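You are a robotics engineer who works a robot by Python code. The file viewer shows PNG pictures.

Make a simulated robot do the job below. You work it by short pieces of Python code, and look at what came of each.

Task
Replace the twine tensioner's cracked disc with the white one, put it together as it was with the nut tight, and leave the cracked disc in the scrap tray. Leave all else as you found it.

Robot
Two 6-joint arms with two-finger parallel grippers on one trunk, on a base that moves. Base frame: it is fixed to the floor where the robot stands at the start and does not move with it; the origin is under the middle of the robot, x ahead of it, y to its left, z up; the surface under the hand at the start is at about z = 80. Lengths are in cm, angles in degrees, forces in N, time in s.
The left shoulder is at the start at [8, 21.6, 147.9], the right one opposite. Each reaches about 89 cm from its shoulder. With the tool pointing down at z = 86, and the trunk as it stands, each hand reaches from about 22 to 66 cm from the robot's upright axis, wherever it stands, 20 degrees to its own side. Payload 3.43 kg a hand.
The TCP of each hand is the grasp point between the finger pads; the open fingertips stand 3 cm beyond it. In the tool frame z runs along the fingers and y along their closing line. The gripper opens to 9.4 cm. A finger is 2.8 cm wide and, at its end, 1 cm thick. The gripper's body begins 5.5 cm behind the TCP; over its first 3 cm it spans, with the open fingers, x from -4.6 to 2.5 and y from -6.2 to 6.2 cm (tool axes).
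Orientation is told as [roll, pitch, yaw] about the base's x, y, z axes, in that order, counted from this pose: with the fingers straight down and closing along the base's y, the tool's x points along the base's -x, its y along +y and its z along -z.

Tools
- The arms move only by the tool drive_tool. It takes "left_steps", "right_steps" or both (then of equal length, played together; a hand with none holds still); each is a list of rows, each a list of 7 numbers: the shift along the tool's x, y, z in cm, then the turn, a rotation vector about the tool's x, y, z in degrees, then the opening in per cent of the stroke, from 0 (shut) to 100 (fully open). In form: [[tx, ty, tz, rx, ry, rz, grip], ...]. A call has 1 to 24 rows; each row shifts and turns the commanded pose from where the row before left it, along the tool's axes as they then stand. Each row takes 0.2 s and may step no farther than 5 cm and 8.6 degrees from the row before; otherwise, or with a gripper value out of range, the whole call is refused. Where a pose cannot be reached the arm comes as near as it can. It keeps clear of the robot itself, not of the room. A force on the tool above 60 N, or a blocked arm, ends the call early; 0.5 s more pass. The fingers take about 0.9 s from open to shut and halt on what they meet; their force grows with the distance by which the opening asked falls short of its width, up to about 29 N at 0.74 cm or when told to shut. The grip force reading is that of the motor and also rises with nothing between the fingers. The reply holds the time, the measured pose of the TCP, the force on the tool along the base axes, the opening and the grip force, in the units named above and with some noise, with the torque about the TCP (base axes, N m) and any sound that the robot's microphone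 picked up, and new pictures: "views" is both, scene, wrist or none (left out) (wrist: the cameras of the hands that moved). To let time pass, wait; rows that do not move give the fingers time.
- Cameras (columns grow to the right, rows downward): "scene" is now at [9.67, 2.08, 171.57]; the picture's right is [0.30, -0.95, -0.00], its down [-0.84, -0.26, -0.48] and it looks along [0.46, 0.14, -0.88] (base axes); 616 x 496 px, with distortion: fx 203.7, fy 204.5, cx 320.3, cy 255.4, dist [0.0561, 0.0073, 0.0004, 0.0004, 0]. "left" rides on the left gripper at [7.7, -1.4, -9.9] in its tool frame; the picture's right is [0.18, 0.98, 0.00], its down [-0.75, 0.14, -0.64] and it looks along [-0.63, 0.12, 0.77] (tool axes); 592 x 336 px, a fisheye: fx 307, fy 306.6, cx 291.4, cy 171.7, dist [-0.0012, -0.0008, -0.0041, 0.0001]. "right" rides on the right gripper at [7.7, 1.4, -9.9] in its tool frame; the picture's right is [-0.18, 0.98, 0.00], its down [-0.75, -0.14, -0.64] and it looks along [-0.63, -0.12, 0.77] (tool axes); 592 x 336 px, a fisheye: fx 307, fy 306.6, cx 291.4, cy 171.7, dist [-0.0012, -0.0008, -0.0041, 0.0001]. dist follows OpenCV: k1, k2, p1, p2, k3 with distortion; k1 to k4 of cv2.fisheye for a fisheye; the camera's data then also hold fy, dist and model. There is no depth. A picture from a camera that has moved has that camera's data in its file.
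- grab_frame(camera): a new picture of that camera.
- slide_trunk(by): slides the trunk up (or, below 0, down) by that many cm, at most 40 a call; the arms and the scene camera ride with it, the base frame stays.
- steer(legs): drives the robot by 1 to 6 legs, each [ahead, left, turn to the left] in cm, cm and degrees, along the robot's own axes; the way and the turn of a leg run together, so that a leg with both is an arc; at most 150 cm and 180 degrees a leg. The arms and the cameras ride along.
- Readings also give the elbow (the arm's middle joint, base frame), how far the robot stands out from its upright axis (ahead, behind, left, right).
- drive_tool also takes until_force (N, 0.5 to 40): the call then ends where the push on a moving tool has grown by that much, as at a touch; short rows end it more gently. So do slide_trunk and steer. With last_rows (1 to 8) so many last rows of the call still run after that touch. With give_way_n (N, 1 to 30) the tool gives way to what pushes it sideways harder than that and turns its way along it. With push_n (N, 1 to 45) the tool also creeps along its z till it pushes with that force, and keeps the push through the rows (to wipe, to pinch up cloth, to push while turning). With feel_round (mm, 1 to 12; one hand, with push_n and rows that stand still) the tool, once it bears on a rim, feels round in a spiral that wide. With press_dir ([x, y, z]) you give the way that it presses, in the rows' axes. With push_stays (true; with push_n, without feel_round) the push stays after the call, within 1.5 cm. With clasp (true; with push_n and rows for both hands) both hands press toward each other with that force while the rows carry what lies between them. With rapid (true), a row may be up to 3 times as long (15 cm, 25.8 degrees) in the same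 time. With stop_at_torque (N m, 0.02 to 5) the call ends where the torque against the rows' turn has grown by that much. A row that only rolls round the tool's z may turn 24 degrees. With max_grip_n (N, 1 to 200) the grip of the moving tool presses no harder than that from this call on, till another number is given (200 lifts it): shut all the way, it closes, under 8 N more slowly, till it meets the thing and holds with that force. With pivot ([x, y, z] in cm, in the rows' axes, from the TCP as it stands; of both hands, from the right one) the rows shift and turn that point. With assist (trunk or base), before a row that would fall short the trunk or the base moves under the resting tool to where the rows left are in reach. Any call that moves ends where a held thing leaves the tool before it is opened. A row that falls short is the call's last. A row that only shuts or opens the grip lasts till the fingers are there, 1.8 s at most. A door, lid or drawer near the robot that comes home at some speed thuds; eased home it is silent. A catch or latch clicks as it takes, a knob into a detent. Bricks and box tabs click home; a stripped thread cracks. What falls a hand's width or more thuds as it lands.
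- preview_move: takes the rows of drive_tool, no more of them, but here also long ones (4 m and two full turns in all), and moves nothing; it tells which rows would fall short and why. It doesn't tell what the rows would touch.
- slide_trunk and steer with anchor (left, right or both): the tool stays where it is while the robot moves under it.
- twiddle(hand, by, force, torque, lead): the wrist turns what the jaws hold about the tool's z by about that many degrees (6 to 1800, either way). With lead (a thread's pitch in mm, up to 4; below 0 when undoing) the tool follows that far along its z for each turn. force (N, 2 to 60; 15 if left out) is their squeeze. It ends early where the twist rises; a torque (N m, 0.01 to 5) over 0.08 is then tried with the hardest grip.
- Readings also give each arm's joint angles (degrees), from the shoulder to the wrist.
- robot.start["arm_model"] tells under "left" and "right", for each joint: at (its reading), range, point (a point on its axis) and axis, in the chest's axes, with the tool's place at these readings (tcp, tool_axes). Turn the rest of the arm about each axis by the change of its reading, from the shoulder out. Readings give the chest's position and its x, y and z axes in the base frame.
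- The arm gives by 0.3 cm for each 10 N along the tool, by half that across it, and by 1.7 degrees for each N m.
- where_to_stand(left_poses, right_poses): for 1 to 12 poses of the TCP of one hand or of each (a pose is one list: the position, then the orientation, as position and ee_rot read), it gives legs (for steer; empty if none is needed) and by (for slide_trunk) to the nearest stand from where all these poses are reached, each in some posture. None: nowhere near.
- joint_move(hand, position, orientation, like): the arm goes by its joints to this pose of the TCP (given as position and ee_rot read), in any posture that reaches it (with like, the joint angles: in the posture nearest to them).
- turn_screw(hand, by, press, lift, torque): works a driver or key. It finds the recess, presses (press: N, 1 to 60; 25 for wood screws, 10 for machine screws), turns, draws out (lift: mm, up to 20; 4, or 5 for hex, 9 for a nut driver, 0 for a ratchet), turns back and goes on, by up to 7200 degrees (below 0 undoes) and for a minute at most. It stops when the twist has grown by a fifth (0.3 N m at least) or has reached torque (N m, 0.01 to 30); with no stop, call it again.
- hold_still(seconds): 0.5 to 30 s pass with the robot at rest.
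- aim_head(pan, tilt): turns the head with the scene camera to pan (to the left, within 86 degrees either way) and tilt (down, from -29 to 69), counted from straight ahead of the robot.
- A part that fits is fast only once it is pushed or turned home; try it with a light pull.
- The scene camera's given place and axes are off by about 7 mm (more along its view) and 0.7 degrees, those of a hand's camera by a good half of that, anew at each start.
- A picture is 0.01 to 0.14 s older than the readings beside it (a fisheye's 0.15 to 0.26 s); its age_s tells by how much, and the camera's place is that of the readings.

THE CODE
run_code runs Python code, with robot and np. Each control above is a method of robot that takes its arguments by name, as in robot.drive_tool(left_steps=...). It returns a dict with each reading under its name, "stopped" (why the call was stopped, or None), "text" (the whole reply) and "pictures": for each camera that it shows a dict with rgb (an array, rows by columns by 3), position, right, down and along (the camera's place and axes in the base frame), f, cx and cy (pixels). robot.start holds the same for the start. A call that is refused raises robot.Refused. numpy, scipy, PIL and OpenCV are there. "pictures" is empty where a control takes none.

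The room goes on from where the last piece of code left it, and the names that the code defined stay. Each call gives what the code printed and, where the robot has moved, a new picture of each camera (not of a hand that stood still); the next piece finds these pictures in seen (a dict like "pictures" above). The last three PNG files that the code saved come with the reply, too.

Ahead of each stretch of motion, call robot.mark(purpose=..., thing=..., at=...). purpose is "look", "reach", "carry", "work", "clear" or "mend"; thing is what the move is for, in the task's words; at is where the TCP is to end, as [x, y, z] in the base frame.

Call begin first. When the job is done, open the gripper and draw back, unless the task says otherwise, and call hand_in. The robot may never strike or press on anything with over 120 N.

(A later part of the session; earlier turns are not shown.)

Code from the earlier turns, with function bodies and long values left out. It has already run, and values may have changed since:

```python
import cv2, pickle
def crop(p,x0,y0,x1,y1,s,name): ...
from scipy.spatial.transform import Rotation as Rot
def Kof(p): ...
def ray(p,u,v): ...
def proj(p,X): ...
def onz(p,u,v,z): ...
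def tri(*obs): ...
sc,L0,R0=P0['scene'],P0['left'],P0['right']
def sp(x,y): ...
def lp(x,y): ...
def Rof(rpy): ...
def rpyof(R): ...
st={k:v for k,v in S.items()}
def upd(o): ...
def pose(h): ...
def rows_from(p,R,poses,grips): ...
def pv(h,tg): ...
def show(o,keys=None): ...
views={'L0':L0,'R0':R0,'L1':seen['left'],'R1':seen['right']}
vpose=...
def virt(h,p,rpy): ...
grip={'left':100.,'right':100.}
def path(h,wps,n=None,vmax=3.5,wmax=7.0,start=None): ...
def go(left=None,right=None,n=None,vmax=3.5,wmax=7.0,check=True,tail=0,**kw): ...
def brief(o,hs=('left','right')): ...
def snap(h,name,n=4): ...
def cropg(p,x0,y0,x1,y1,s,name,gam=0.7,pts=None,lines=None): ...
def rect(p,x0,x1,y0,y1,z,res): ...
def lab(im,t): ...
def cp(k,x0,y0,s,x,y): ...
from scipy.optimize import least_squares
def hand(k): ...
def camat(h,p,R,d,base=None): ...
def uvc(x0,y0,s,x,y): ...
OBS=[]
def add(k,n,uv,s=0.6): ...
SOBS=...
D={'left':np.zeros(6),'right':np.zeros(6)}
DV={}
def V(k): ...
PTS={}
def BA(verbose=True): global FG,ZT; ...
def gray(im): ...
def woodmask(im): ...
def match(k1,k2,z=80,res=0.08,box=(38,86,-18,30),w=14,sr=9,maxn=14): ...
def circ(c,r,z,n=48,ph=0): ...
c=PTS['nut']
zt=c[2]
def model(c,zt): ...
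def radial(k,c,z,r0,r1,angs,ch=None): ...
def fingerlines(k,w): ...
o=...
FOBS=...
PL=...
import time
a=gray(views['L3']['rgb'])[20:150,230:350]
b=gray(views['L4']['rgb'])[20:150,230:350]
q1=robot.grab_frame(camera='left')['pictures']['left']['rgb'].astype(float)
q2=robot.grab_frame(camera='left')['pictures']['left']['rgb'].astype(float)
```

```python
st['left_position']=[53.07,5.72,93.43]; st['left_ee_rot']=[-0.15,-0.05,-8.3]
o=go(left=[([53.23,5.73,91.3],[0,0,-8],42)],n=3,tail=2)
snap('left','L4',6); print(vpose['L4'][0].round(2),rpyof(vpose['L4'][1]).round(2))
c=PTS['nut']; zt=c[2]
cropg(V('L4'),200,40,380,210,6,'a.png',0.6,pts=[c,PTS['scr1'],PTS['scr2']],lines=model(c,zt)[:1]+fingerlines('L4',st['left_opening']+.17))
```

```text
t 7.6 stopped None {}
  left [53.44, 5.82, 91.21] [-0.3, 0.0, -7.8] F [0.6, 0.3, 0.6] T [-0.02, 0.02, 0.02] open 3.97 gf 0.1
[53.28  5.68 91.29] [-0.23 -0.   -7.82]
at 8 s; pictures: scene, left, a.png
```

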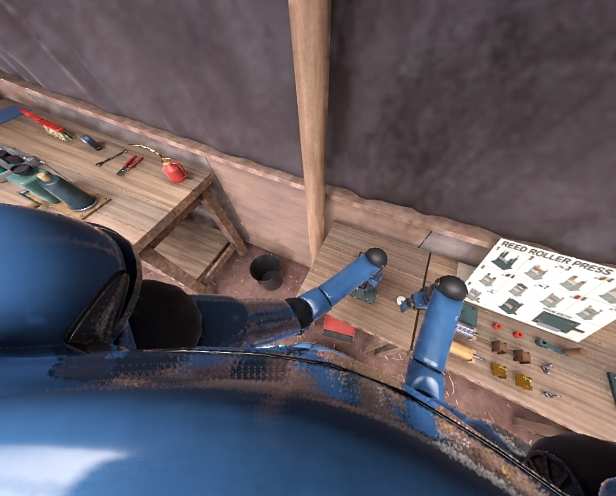

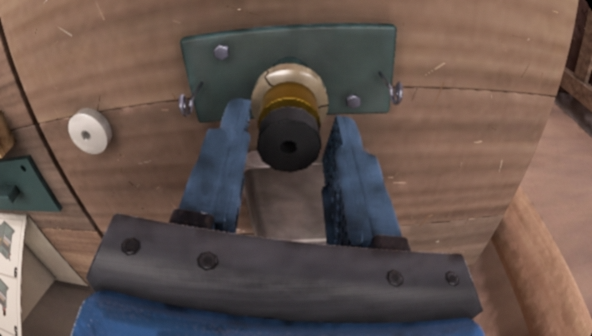

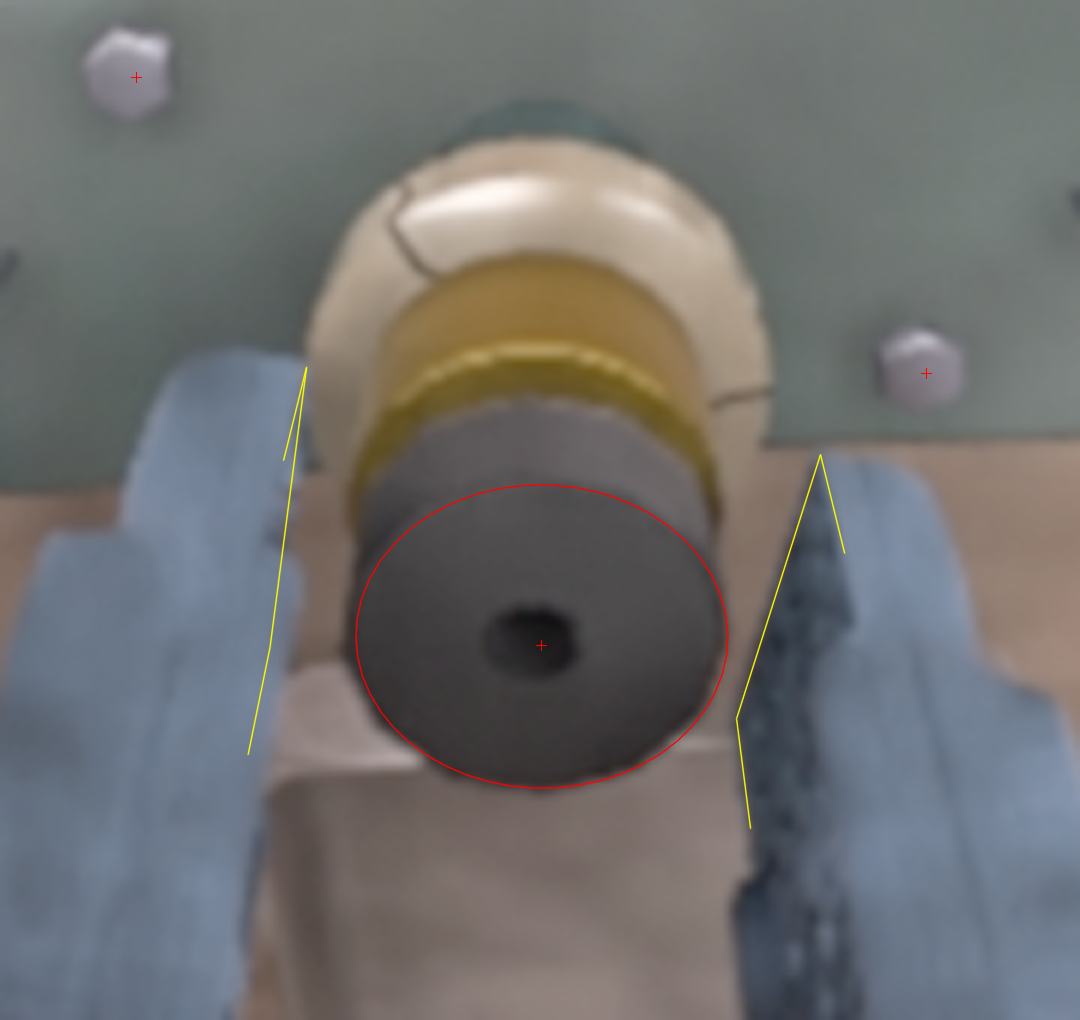

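```python
add('L4','nut',uvc(200,40,6,531,641),0.4); add('L4','scr1',uvc(200,40,6,129,75),0.5); add('L4','scr2',uvc(200,40,6,922,370),0.5)
add('L3','white',uvc(70,90,12,370,442),0.6)
FOBS+=[('left',3.97,1,-1,*uvc(200,40,6,308,360)),('left',3.97,1,1,*uvc(200,40,6,821,455)),('left',3.97,-1,1,*uvc(200,40,6,737,715))]
for k in ['L0','L2','L3','R2']:
    m=match('L4',k); PL+=m; print(k,len(m),end='; ')
import inspect
SIG={'L3':4,'L0':2,'L1':3,'R0':2,'R1':3,'L2':3,'R2':3}
def BA(verbose=True):
    global ZT,FG
    names=sorted({o[1] for o in OBS}); ks=sorted({o[0] for o in OBS}|{m[0] for m in PL}|{m[2] for m in PL})
    X0=[PTS[n] if n in PTS else tri(*[(V(k),u,v) for k,n2,u,v,s in OBS if n2==n])[0] for n in names]
    x0=np.concatenate([D['left'],D['right'],[1.38,3.0,0.1],[2.38,3.95,-6.3,2.38,2.17,-6.3],[80],np.ravel([DV.get(k,np.zeros(6)) for k in ks]),np.ravel(X0)])
    grp={}
    for k1,u1,k2,u2 in PL: grp.setdefault((k1,k2),[]).append((u1,u2))
    I=dict(L0); I.update(position=np.zeros(3),right=np.eye(3)[0],down=np.eye(3)[1],along=np.eye(3)[2])
    grp={kk:(np.array([ray(I,*a)[1] for a,b in g]),np.array([b for a,b in g])) for kk,g in grp.items()}
    def f(x,det=False):
        d={'left':x[:6],'right':x[6:12]}; a,zt,dw=x[12:15]; sx=x[15:21].reshape(2,3); zt0=x[21]
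        E=x[22:22+6*len(ks)].reshape(-1,6); X=x[22+6*len(ks):].reshape(-1,3)
        C={k:camat(hand(k),vpose[k][0]+e[:3],Rot.from_rotvec(e[3:],degrees=True).as_matrix()@vpose[k][1],d[hand(k)]) for k,e in zip(ks,E)}
        CT={h:camat(h,np.zeros(3),np.eye(3),d[h]) for h in d}
        r1=[(proj(C[k],X[names.index(n)])[0]-[u,v])/s for k,n,u,v,s in OBS]
        r2=[(proj(CT[h],[sxx*a,sy*(w+dw)/2,zt])[0]-[u,v])/(0.7 if sxx>0 else 1.2) for h,w,sxx,sy,u,v in FOBS]
        r3=[(proj(CT[h],sx[i]*[1,sy,1])[0]-[u,v])/0.5 for h,i,sy,u,v in SOBS]
        r4=[]
        for (k1,k2),(dd,uv2) in grp.items():
            c=C[k1]; w=dd@np.stack([c['right'],c['down'],c['along']]); Xw=c['position']+w*((zt0-c['position'][2])/w[:,2:3])
            r4.append((proj(C[k2],Xw)-uv2)/0.6)
        r4=np.vstack(r4)
        pr=[x[:12]/np.tile([.25,.25,.25,.3,.3,.3],2),[(zt-3)/.1,dw/.1,(a-1)/1],(sx.ravel()-[2.5,4,-5.5,2.5,2,-5.5])/2,[(zt0-80)/1],
            np.concatenate([e/(np.array([.035,.035,.035,.05,.05,.05])*SIG.get(k,2)) for k,e in zip(ks,E)])]
        if det: return r1,r2,r3,r4
        return np.concatenate([np.ravel(r1),np.ravel(r2),np.ravel(r3),np.ravel(r4)]+[np.ravel(q) for q in pr])
    s=least_squares(f,x0,loss='soft_l1',f_scale=2.0); x=s.x
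    cov=np.linalg.inv(s.jac.T@s.jac); sd=np.sqrt(np.diag(cov))
    D['left']=x[:6];D['right']=x[6:12]; ZT=x[21]; FG=x[12:15]
    for k,e in zip(ks,x[22:22+6*len(ks)].reshape(-1,6)): DV[k]=e
    for i,n in enumerate(names): PTS[n]=x[22+6*len(ks)+3*i:][:3]
    if verbose:
        print('cost',round(s.cost,1),'L',x[:6].round(2),sd[:6].round(2),'\nR',x[6:12].round(2),sd[6:12].round(2),'\nfinger',x[12:15].round(2),'table',ZT.round(2),sd[21].round(2))
        for i,n in enumerate(names): print(' ',n,PTS[n].round(2),sd[22+6*len(ks)+3*i:][:3].round(2))
        r=f(x,True); print('rms',[round(float(np.sqrt(np.mean(np.square(q)))),2) if len(q) else None for q in r])
        print('worst',[(o[0],o[1],np.round(q*o[4],1).tolist()) for o,q in zip(OBS,r[0]) if np.linalg.norm(q)>1.8])
        print({k:v.round(2).tolist() for k,v in DV.items()})
BA()
def tp(k):
    p,R=vpose[k]; e=DV.get(k,np.zeros(6)); return p+e[:3],Rot.from_rotvec(e[3:],degrees=True).as_matrix()@R
p,R=tp('L4'); print('true pose',p.round(2),rpyof(R).round(2),'nut in tool',(R.T@(PTS['nut']-p)).round(3))
```

```text
L0 9; L2 13; L3 12; R2 14; cost 67.9 L [ 0.34 -0.08  0.04 -0.02 -0.22 -0.3 ] [0.06 0.03 0.11 0.07 0.09 0.09] 
R [ 0.19  0.11  0.1  -0.06  0.3   0.54] [0.06 0.03 0.11 0.07 0.11 0.1 ] 
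finger [1.37 2.98 0.14] table 79.89 0.13
  c1 [50.94 -1.85 80.51] [0.11 0.1  0.18]
  c2 [49.13 12.74 80.61] [0.11 0.08 0.18]
  eL [52.47 12.09 80.86] [0.1  0.07 0.18]
  eR [54.03 -0.61 80.79] [0.11 0.08 0.18]
  nut [53.23  5.77 89.69] [0.08 0.04 0.13]
  scr1 [51.61  1.03 81.12] [0.08 0.05 0.14]
  scr2 [54.94 10.51 81.08] [0.14 0.06 0.25]
  white [ 58.52 -12.38  81.29] [0.1  0.07 0.15]
rms [0.44, 0.55, 0.28, 0.46]
worst []
{'L0': [-0.0, -0.02, -0.01, -0.03, -0.01, 0.01], 'L2': [0.11, 0.02, -0.02, 0.12, 0.07, 0.1], 'R0': [0.03, -0.03, -0.02, -0.04, -0.02, -0.01], 'R2': [-0.08, -0.08, -0.04, -0.01, -0.06, -0.14], 'L1': [-0.08, -0.13, 0.07, -0.14, -0.09, 0.02], 'R1': [-0.03, -0.02, 0.05, 0.02, 0.04, -0.0], 'L3': [-0.14, 0.19, 0.27, -0.06, -0.16, -0.31], 'L4': [0.04, 0.12, -0.04, 0.04, 0.04, 0.03]}
true pose [53.32  5.8  91.25] [-0.19  0.04 -7.79] nut in tool [ 0.085 -0.042  1.562]
at 8 s; pictures: none, as the robot has not moved
```

```python
robot.mark(purpose='work',thing="twine tensioner's nut",at=[53.23,5.77,91.25])
o=upd(robot.drive_tool(left_steps=[[0.08,-0.04,0,0,0,0,34],[0,0,0,0,0,0,0],[0,0,0,0,0,0,0],[0,0,0,0,0,0,0]])); grip['left']=0
brief(o,['left'])
o=upd(robot.drive_tool(left_steps=[[0,0,0,0,0,-2,0],[0,0,0,0,0,-3,0],[0,0,0,0,0,0,0],[0,0,0,0,0,0,0]]))
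print(o['text'])
snap('left','L5',4)
cropg(V('L5'),200,40,380,210,6,'a.png',0.6)
```

```text
t 9.2 stopped None {}
  left [53.24, 5.72, 91.12] [0.0, 0.1, -7.8] F [0.1, 2.4, 0.7] T [0.09, 0.01, 0.04] open 2.8 gf 29.5
t: 10.1
left_position: [53.23, 5.72, 91.12]
left_ee_rot: [0.0, 0.1, -3.6]
left_ft_force: [1.9, 1.3, 0.2]
left_mean force: [1.67, 2.3, 0.28]
left_wrist_torque: [0.0, -0.02, -0.23]
left_opening: 2.8
left_grasp_force: 28.7
left_joint angles: [-35.6, 18.5, 0.0, 72.9, 0.0, -91.5, 18.8]
left_elbow: [23.79, 17.71, 114.79]
right_position: [52.93, -15.68, 95.03]
right_ee_rot: [-0.1, -0.2, 28.0]
right_ft_force: [0.1, -0.6, -0.4]
right_mean force: [0.38, 0.08, -0.08]
right_wrist_torque: [0.0, -0.01, -0.05]
right_opening: 9.38
right_grasp_force: 0.1
right_joint angles: [8.7, -3.3, 0.0, 107.4, 0.1, -103.8, -23.5]
right_elbow: [21.3, -18.23, 111.38]
left joints allow a turn about the tool's z of: [190.0, -150.0]
trunk travel left (down, up): [-81.0, 3.0]
robot x, y, heading: [7.16, 0.89, 13.0]
stands out: [51.5, 40.3, 34.6, 34.0]
chest position: [7.14, 0.79, 147.77]
chest axes: [[0.9739, 0.2271, -0.0006], [-0.2271, 0.9739, -0.0001], [0.0006, 0.0003, 1.0]]
head pan, tilt: [17.4, 61.0]
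at 10 s; pictures: scene, left, a.png
```

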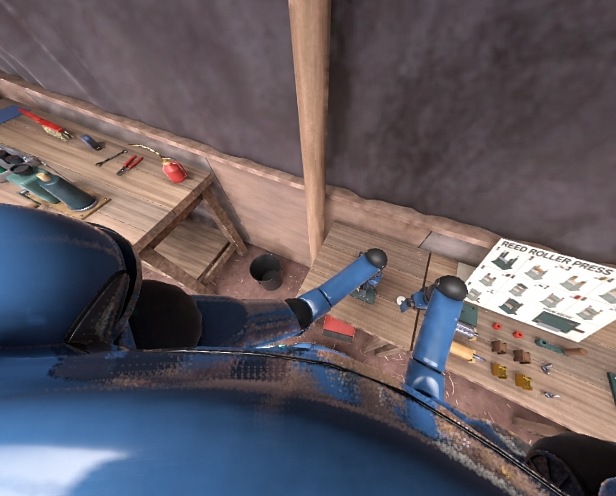

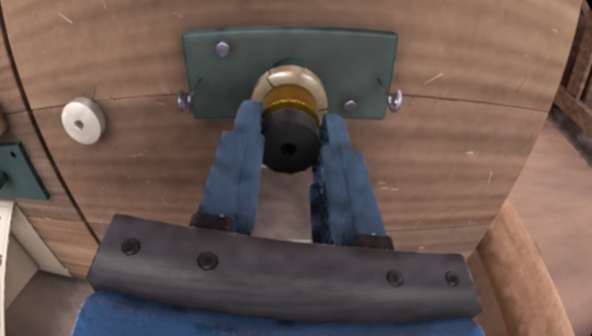

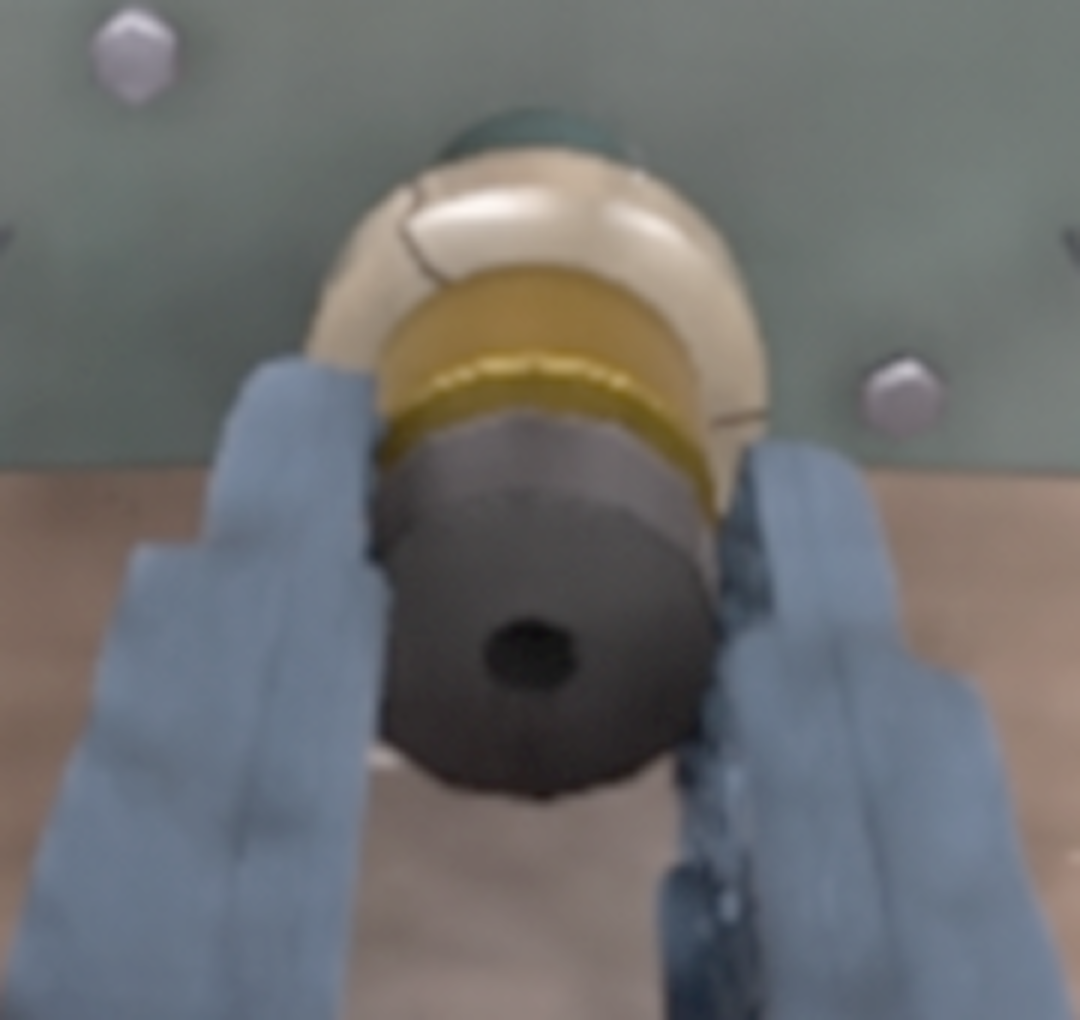

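```python
o=upd(robot.twiddle(hand='left',by=-720,force=20,torque=0.6,lead=-1.0))
print(o['text'])
snap('left','L6',6); print(vpose['L6'][0].round(2),rpyof(vpose['L6'][1]).round(2))
cropg(V('L6'),200,40,380,210,6,'a.png',0.6,pts=[PTS['nut'],PTS['nut']+[0,0,.2],PTS['nut']+[0,0,.4],PTS['scr1'],PTS['scr2']])
snap('right','R3',6)
cropg(V('R3'),465,115,575,225,9,'b.png',lines=model(PTS['nut'],PTS['nut'][2])[:1])
```

```text
t: 68.2
left_position: [53.17, 5.96, 91.37]
left_ee_rot: [-0.8, -0.6, -4.0]
left_ft_force: [-0.7, -0.2, 0.3]
left_mean force: [0.45, -0.72, 0.2]
left_wrist_torque: [0.01, 0.01, 0.03]
left_opening: 4.41
left_grasp_force: 0.0
left_joint angles: [-35.1, 18.0, 0.0, 74.1, 0.6, -91.4, 18.0]
left_elbow: [23.53, 18.15, 114.76]
right_position: [52.9, -15.69, 95.04]
right_ee_rot: [-0.1, -0.2, 28.0]
right_ft_force: [-0.1, -0.2, -0.3]
right_mean force: [0.14, -0.3, 0.2]
right_wrist_torque: [0.01, 0.01, -0.01]
right_opening: 9.38
right_grasp_force: 0.1
right_joint angles: [8.7, -3.3, 0.0, 107.4, 0.1, -103.8, -23.5]
right_elbow: [21.27, -18.18, 111.66]
trunk travel left (down, up): [-81.0, 3.0]
robot x, y, heading: [7.15, 0.9, 13.0]
stands out: [51.4, 40.3, 34.6, 34.0]
chest position: [7.08, 0.77, 147.77]
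chest axes: [[0.9739, 0.2272, -0.0002], [-0.2272, 0.9739, -0.0001], [0.0002, 0.0001, 1.0]]
head pan, tilt: [17.4, 61.0]
fingers rolled: -720.0
strokes: 6
[53.25  5.9  91.53] [-0.72 -0.77 -4.09]
at 68 s; pictures: scene, left, a.png, b.png
```

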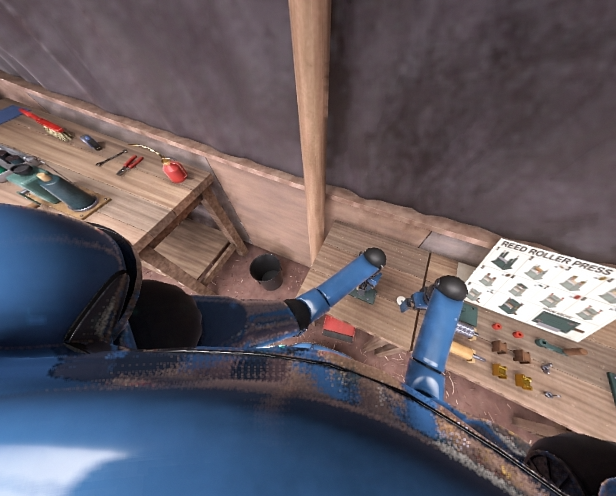

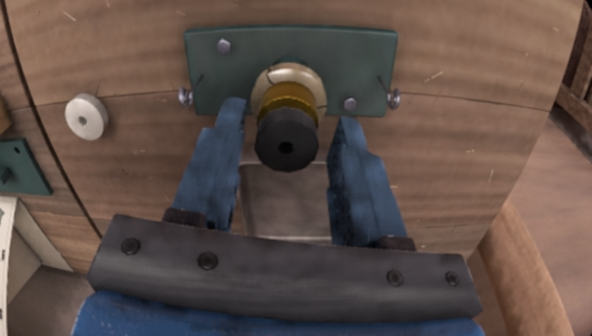

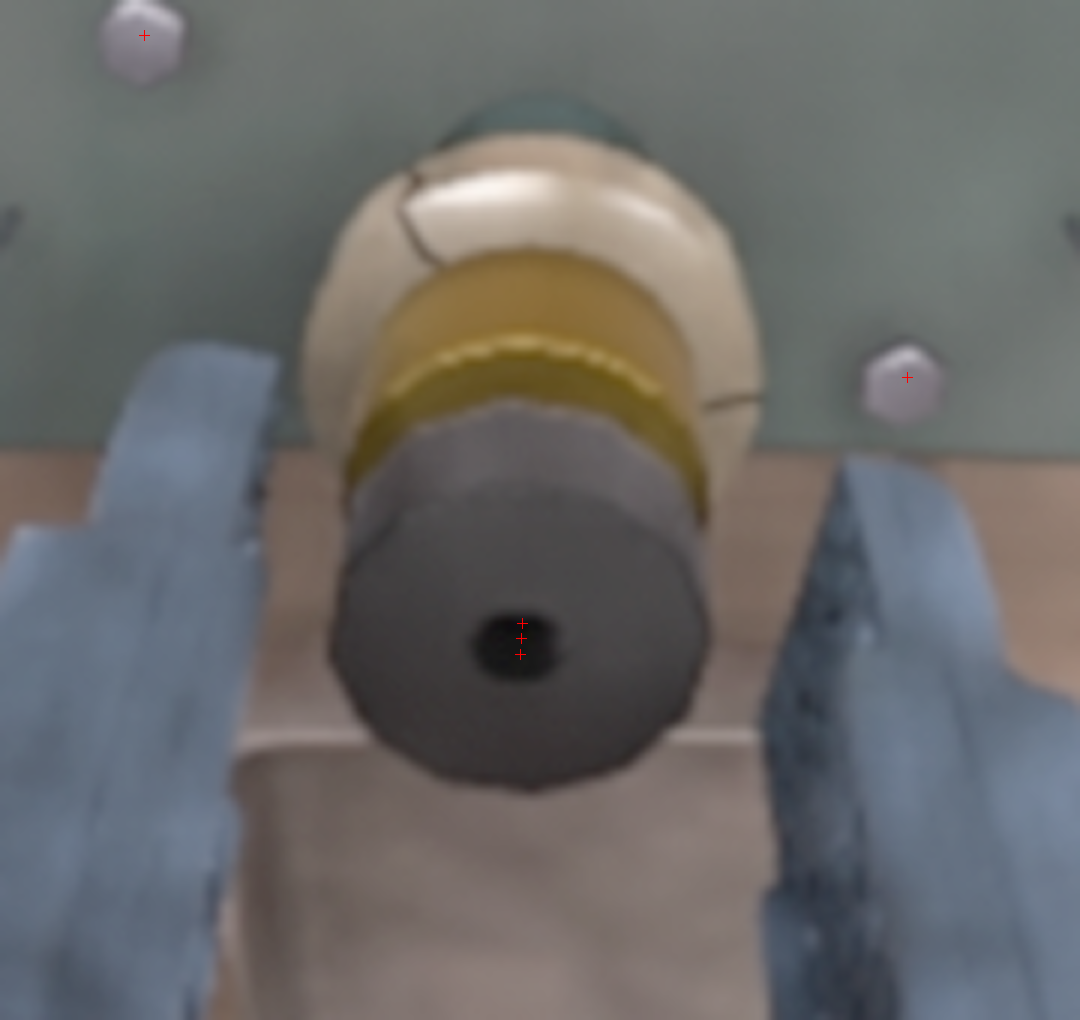

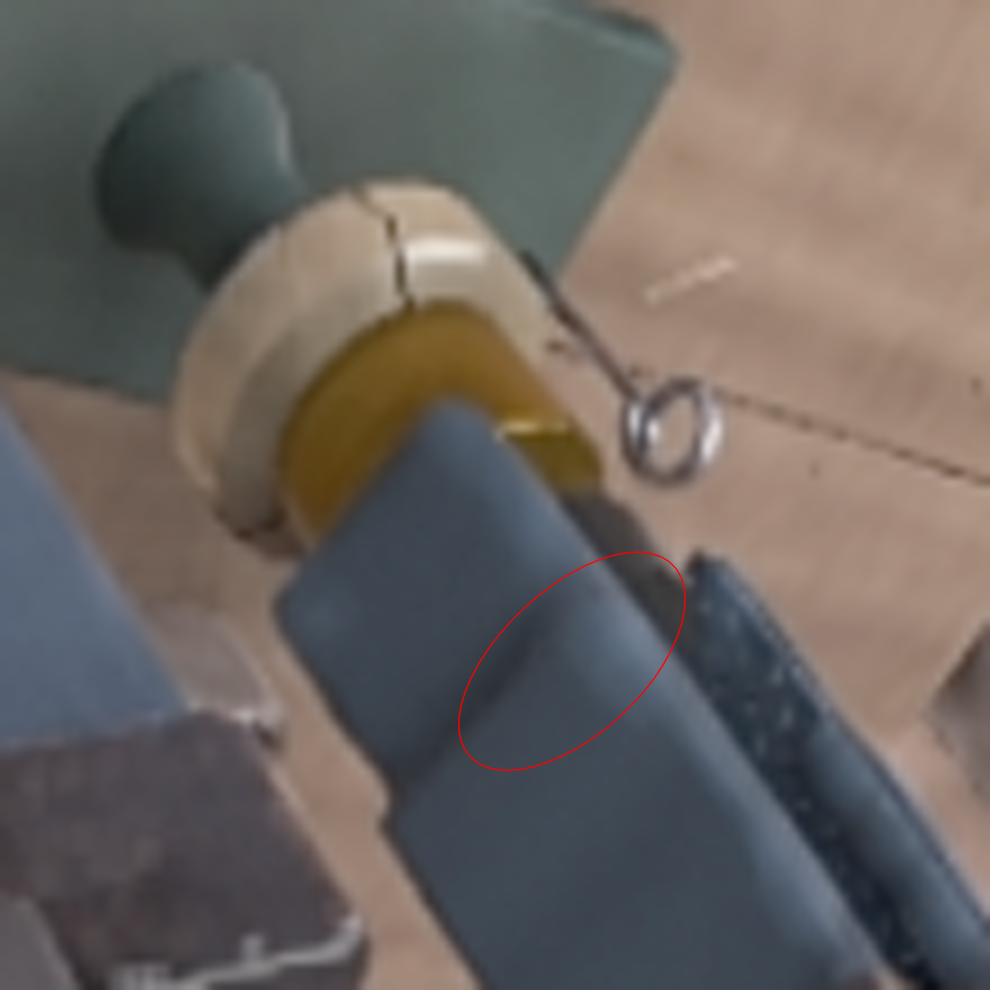

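```python
st['left_position']=[53.21,5.92,91.43]; st['left_ee_rot']=[-0.76,-0.68,-4.05]
o=go(left=[([53.23,5.75,91.43],[0,0,-4.05],36)],n=1)
o=upd(robot.twiddle(hand='left',by=-1800,force=15,lead=-1.0))
print(o['text'])
snap('left','L7',6); print(vpose['L7'][0].round(2),rpyof(vpose['L7'][1]).round(2))
cropg(V('L7'),200,40,380,210,6,'a.png',0.6,pts=[PTS['nut']+[0,0,.2*i] for i in range(6)]+[PTS['scr1'],PTS['scr2']])
snap('right','R3',6)
cropg(V('R3'),465,115,575,225,9,'b.png')
```

```text
t 68.9 stopped None {}
  left [53.19, 5.63, 91.47] [0.0, 0.1, -4.0] F [0.3, 0.2, -0.4] T [0.02, 0.02, 0.03] open 3.4 gf 0.1
t: 141.8
left_position: [53.19, 5.94, 91.74]
left_ee_rot: [0.1, -0.2, 125.9]
left_ft_force: [-0.2, -0.6, -0.3]
left_mean force: [0.37, -1.1, 0.1]
left_wrist_torque: [0.0, 0.0, -0.02]
left_opening: 4.32
left_grasp_force: 0.1
left_joint angles: [-35.4, 18.5, 0.0, 73.9, 0.1, -92.6, 148.0]
left_elbow: [23.86, 18.01, 114.73]
right_position: [52.9, -15.69, 95.04]
right_ee_rot: [-0.1, -0.2, 28.0]
right_ft_force: [0.4, 0.6, -0.1]
right_mean force: [0.09, -0.15, -0.11]
right_wrist_torque: [0.01, 0.0, -0.02]
right_opening: 9.38
right_grasp_force: 0.1
right_joint angles: [8.7, -3.3, 0.0, 107.4, 0.1, -103.8, -23.5]
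right_elbow: [21.27, -18.18, 111.66]
trunk travel left (down, up): [-81.0, 3.0]
robot x, y, heading: [7.15, 0.9, 13.0]
stands out: [52.9, 40.3, 34.6, 34.0]
chest position: [7.08, 0.76, 147.77]
chest axes: [[0.9739, 0.2272, -0.0002], [-0.2272, 0.9739, 0.0], [0.0002, 0.0001, 1.0]]
head pan, tilt: [17.4, 61.0]
fingers rolled: -1030.0
strokes: 7
[53.32  6.01 91.85] [  0.24  -0.37 125.72]
at 142 s; pictures: scene, left, a.png, b.png
```

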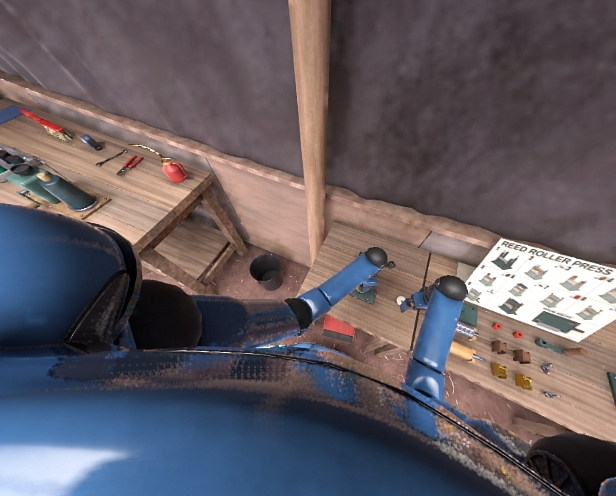

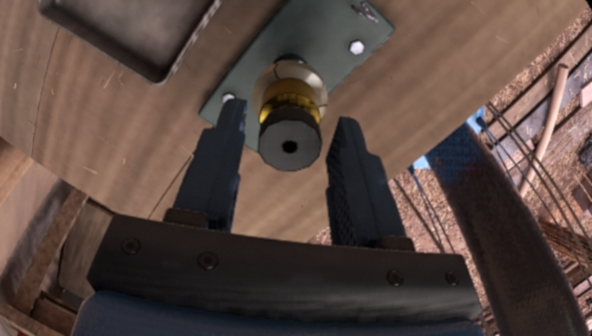

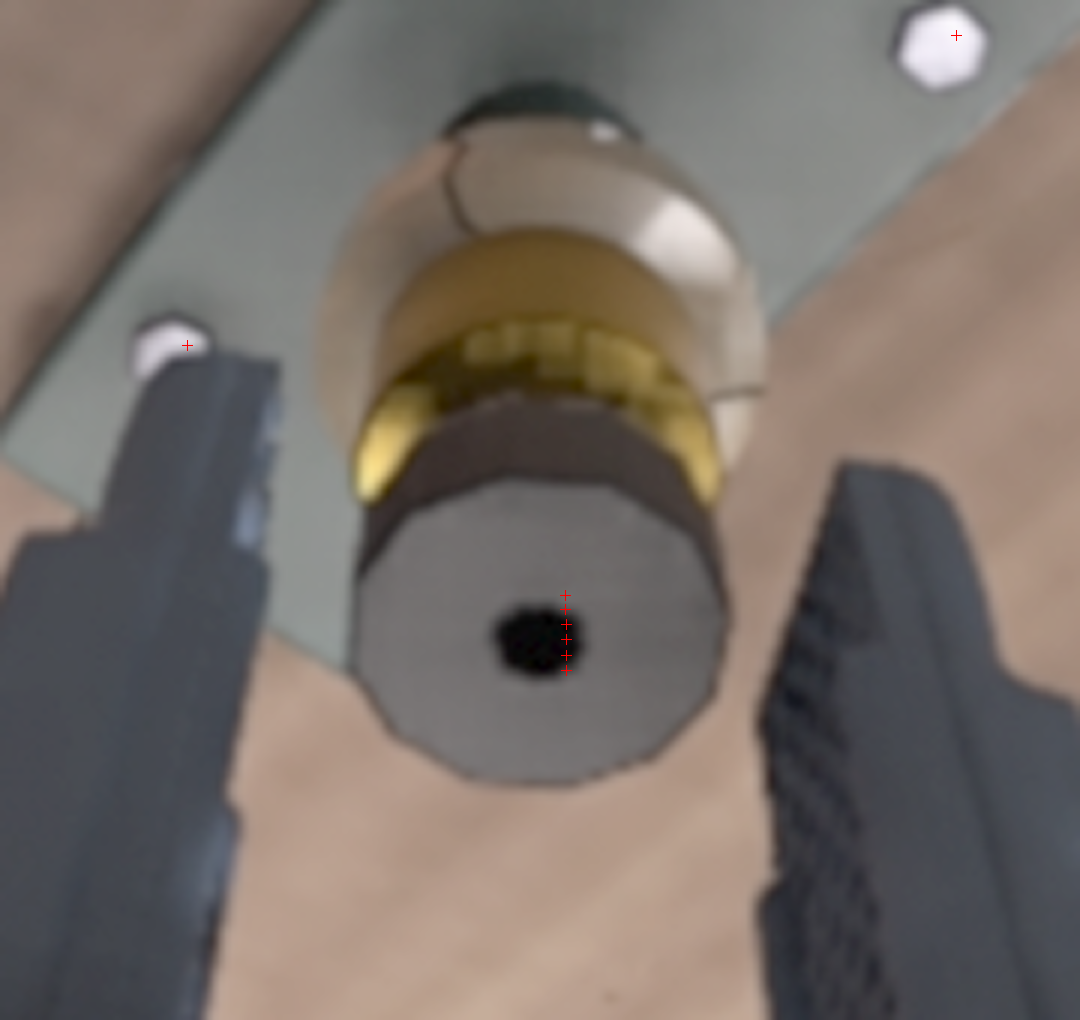

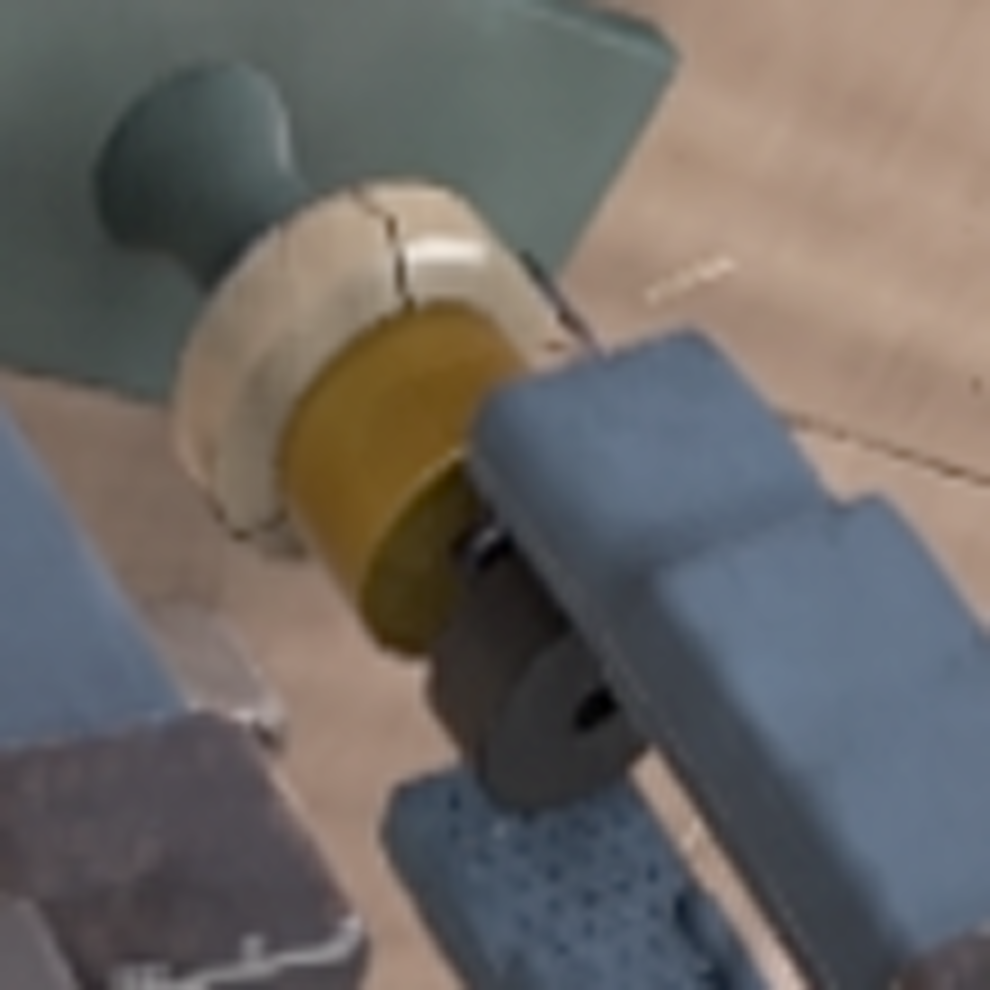

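```python
print(o['stopped'],[k for k in o])
add('L7','scr1',uvc(200,40,6,942,46),0.5); add('L7','scr2',uvc(200,40,6,171,356),0.9)
add('L6','scr1',uvc(200,40,6,143,42),0.6); add('L6','scr2',uvc(200,40,6,902,384),0.5)
add('L7','nutB',uvc(200,40,6,539,641),0.4); add('R2','nutB',uvc(465,115,9,598,711),1.0)
for k in ['L0','L2','L4','R2','R0']:
    m=match('L7',k); PL+=m; print(k,len(m),end='; ')
for k in ['L4','R2']:
    m=match('L6',k); PL+=m; print(k,len(m),end='; ')
BA()
for k in ['L4','L6','L7']:
    p,R=tp(k); print(k,'true pose',p.round(2),rpyof(R).round(2),'nut in tool',(R.T@(PTS['nut']-p)).round(3))
```

```text
None ['stopped', 'text', 't', 'left_position', 'left_ee_rot', 'left_ft_force', 'left_mean force', 'left_wrist_torque', 'left_opening', 'left_grasp_force', 'left_joint angles', 'left_elbow', 'right_position', 'right_ee_rot', 'right_ft_force', 'right_mean force', 'right_wrist_torque', 'right_opening', 'right_grasp_force', 'right_joint angles', 'right_elbow', 'trunk travel left (down, up)', 'robot x, y, heading', 'stands out', 'chest position', 'chest axes', 'head pan, tilt', 'fingers rolled', 'strokes', 'pictures']
L0 13; L2 1; L4 6; R2 5; R0 6; L4 14; R2 14; cost 88.2 L [ 0.33 -0.09  0.04 -0.04 -0.18 -0.35] [0.04 0.02 0.1  0.06 0.07 0.09] 
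R [ 0.19  0.1   0.1  -0.07  0.26  0.53] [0.05 0.03 0.1  0.07 0.1  0.1 ] 
finger [1.37 2.98 0.14] table 79.89 0.11
  c1 [50.97 -1.82 80.52] [0.09 0.1  0.17]
  c2 [49.16 12.76 80.62] [0.09 0.07 0.17]
  eL [52.5  12.12 80.87] [0.08 0.07 0.16]
  eR [54.06 -0.58 80.8 ] [0.09 0.07 0.16]
  nut [53.26  5.79 89.7 ] [0.06 0.04 0.11]
  nutB [53.32  5.76 90.23] [0.06 0.07 0.14]
  scr1 [51.63  1.06 81.15] [0.05 0.04 0.12]
  scr2 [54.96 10.52 81.11] [0.06 0.05 0.14]
  white [ 58.55 -12.35  81.29] [0.07 0.06 0.14]
rms [0.43, 0.58, 0.28, 0.48]
worst []
{'L0': [0.02, 0.01, 0.02, -0.03, -0.04, -0.02], 'L2': [0.13, 0.03, -0.0, 0.13, 0.05, 0.06], 'R0': [0.04, -0.01, -0.03, -0.03, -0.03, -0.01], 'R2': [-0.05, -0.06, -0.04, -0.02, -0.05, -0.14], 'L1': [-0.06, -0.1, 0.1, -0.14, -0.12, -0.01], 'R1': [-0.01, -0.0, 0.06, 0.03, 0.02, -0.0], 'L3': [-0.11, 0.2, 0.28, -0.06, -0.19, -0.36], 'L4': [0.07, 0.13, -0.03, 0.04, 0.02, -0.02], 'L6': [-0.05, 0.02, 0.01, -0.03, 0.05, 0.06], 'L7': [-0.04, -0.15, -0.08, -0.06, -0.0, 0.06]}
L4 true pose [53.35  5.82 91.26] [-0.19  0.02 -7.84] nut in tool [ 0.088 -0.037  1.561]
L6 true pose [53.2   5.92 91.55] [-0.75 -0.72 -4.03] nut in tool [-0.048 -0.098  1.847]
L7 true pose [53.28  5.86 91.77] [  0.27  -0.32 125.79] nut in tool [0.058 0.051 2.065]
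at 142 s; pictures: none, as the robot has not moved
```

```python
o=upd(robot.twiddle(hand='left',by=-1080,force=15,lead=-1.0))
print(o['stopped'],o['text'])
snap('left','L8',6); print(vpose['L8'][0].round(2),rpyof(vpose['L8'][1]).round(2))
cropg(V('L8'),200,40,380,210,6,'a.png',0.6,pts=[PTS['nut']+[0,0,.2*i] for i in range(8)]+[PTS['scr1'],PTS['scr2']])
snap('right','R3',6)
cropg(V('R3'),465,115,575,225,9,'b.png')
```

```text
it has come off its thread and is still held t: 158.4
left_position: [53.46, 5.75, 92.17]
left_ee_rot: [0.7, -0.1, 125.8]
left_ft_force: [0.6, 0.5, 0.2]
left_wrist_torque: [0.01, -0.01, -0.01]
left_opening: 2.76
left_grasp_force: 14.4
left_joint angles: [-35.2, 19.0, 0.0, 74.0, 0.5, -93.4, 148.0]
left_elbow: [24.04, 17.86, 114.65]
right_position: [52.9, -15.7, 95.04]
right_ee_rot: [-0.1, -0.2, 28.0]
right_ft_force: [-0.5, 0.6, 0.8]
right_wrist_torque: [-0.02, -0.05, -0.01]
right_opening: 9.38
right_grasp_force: 0.1
right_joint angles: [8.7, -3.3, 0.0, 107.4, 0.1, -103.8, -23.5]
right_elbow: [21.27, -18.18, 111.66]
trunk travel left (down, up): [-81.0, 3.0]
robot x, y, heading: [7.15, 0.89, 13.0]
stands out: [53.2, 40.3, 34.6, 34.0]
chest position: [7.08, 0.75, 147.77]
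chest axes: [[0.9738, 0.2272, -0.0002], [-0.2272, 0.9738, 0.0], [0.0002, 0.0, 1.0]]
head pan, tilt: [17.4, 61.0]
fingers rolled: -180.0
strokes: 2
stopped: it has come off its thread and is still held
[53.49  5.99 92.19] [  0.65  -0.3  125.71]
at 158 s; pictures: scene, left, a.png, b.png
```

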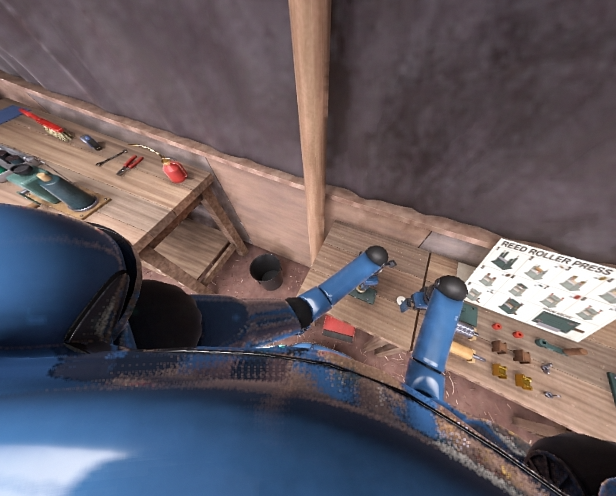

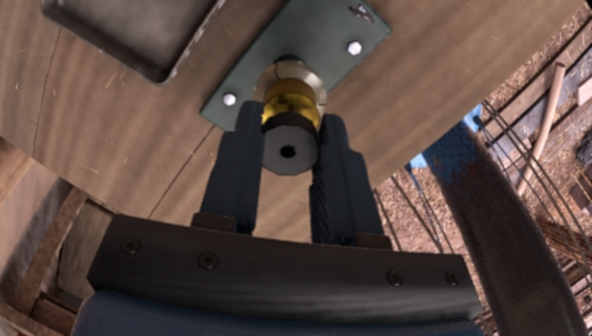

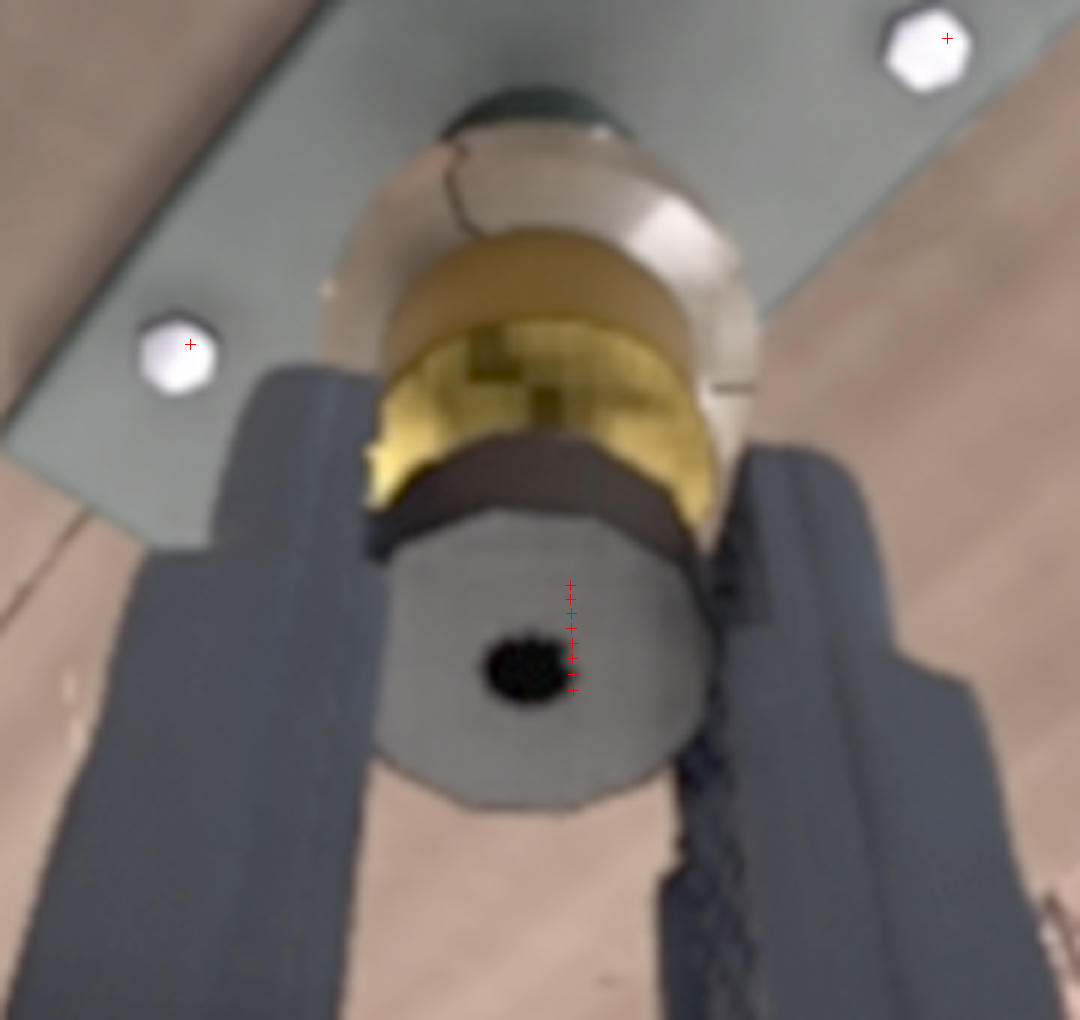

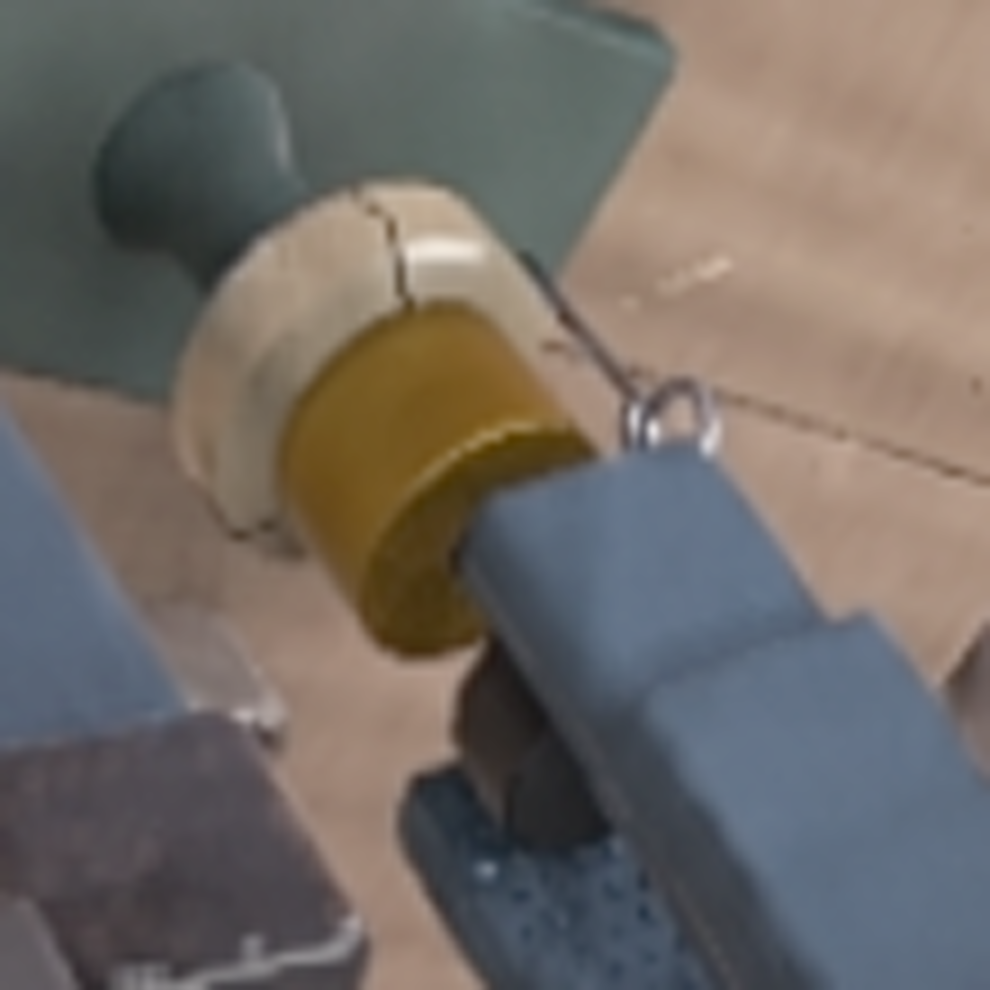

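```python
add('L8','scr1',uvc(200,40,6,928,49),0.5); add('L8','scr2',uvc(200,40,6,178,355),0.5)
NUT_OFF=dict(pos=np.array([53.42,5.8,92.15]),rpy=[0.7,-0.2,125.8])
st['left_position']=[53.45,5.82,92.17]; grip['left']=0.
def still(h,n,g=None): return [[0,0,0,0,0,0,float(grip[h] if g is None else g)]]*n
def play(Lr=None,Rr=None,check=True,**kw):
    A={}
    if Lr: A['left_steps']=Lr
    if Rr: A['right_steps']=Rr
    if check:
        t=robot.preview_move(**A)['text']
        if 'every row is in reach' not in t: print('PREVIEW:',t); return None
    o=upd(robot.drive_tool(**A,**kw))
    if Lr: grip['left']=Lr[-1][6]
    if Rr: grip['right']=Rr[-1][6]
    brief(o,[h for h,r in(('left',Lr),('right',Rr)) if r]); return o
AX=np.array([53.28,5.78])
Lr=path('left',[([53.45,5.82,94.2],[0.3,0,125.8],0),([52.5,9,96],[0,0,125.8],0),([46,29,96.5],[0,0,125.8],0)],n=13)+still('left',4)
Rr=still('right',4)+path('right',[([53.2,2.5,94.2],[0,0,35],65),([AX[0],AX[1],92.6],[0,0,36],55)],n=11)+still('right',2,55)
robot.mark(purpose='reach',thing='brass sleeve (the nut is carried aside in the left hand)',at=[53.28,5.78,89.25])
o=play(Lr,Rr)
snap('right','R4',6); print(vpose['R4'][0].round(2),rpyof(vpose['R4'][1]).round(2))
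c=PTS['nut']; zt=c[2]
cropg(V('R4'),200,20,380,190,6,'a.png',0.7,pts=[[*AX,88.45],PTS['scr1'],PTS['scr2']],lines=model(AX,zt)[2:3]+fingerlines('R4',st['right_opening']+.14))
cropg(V('R4'),250,50,340,150,10,'b.png',0.7)
```

```text
t 162.0 stopped None {}
  left [45.68, 28.95, 96.67] [0.2, -0.1, 125.7] F [-0.4, -0.2, -0.9] T [0.01, 0.03, -0.01] open 2.73 gf 28.0
  right [53.18, 6.11, 92.59] [0.1, 0.3, 36.0] F [0.7, 0.0, -0.1] T [-0.01, -0.01, 0.01] open 5.21 gf 0.1
[53.19  5.99 92.75] [ 0.26  0.15 35.88]
at 162 s; pictures: scene, right, left, a.png, b.png
```

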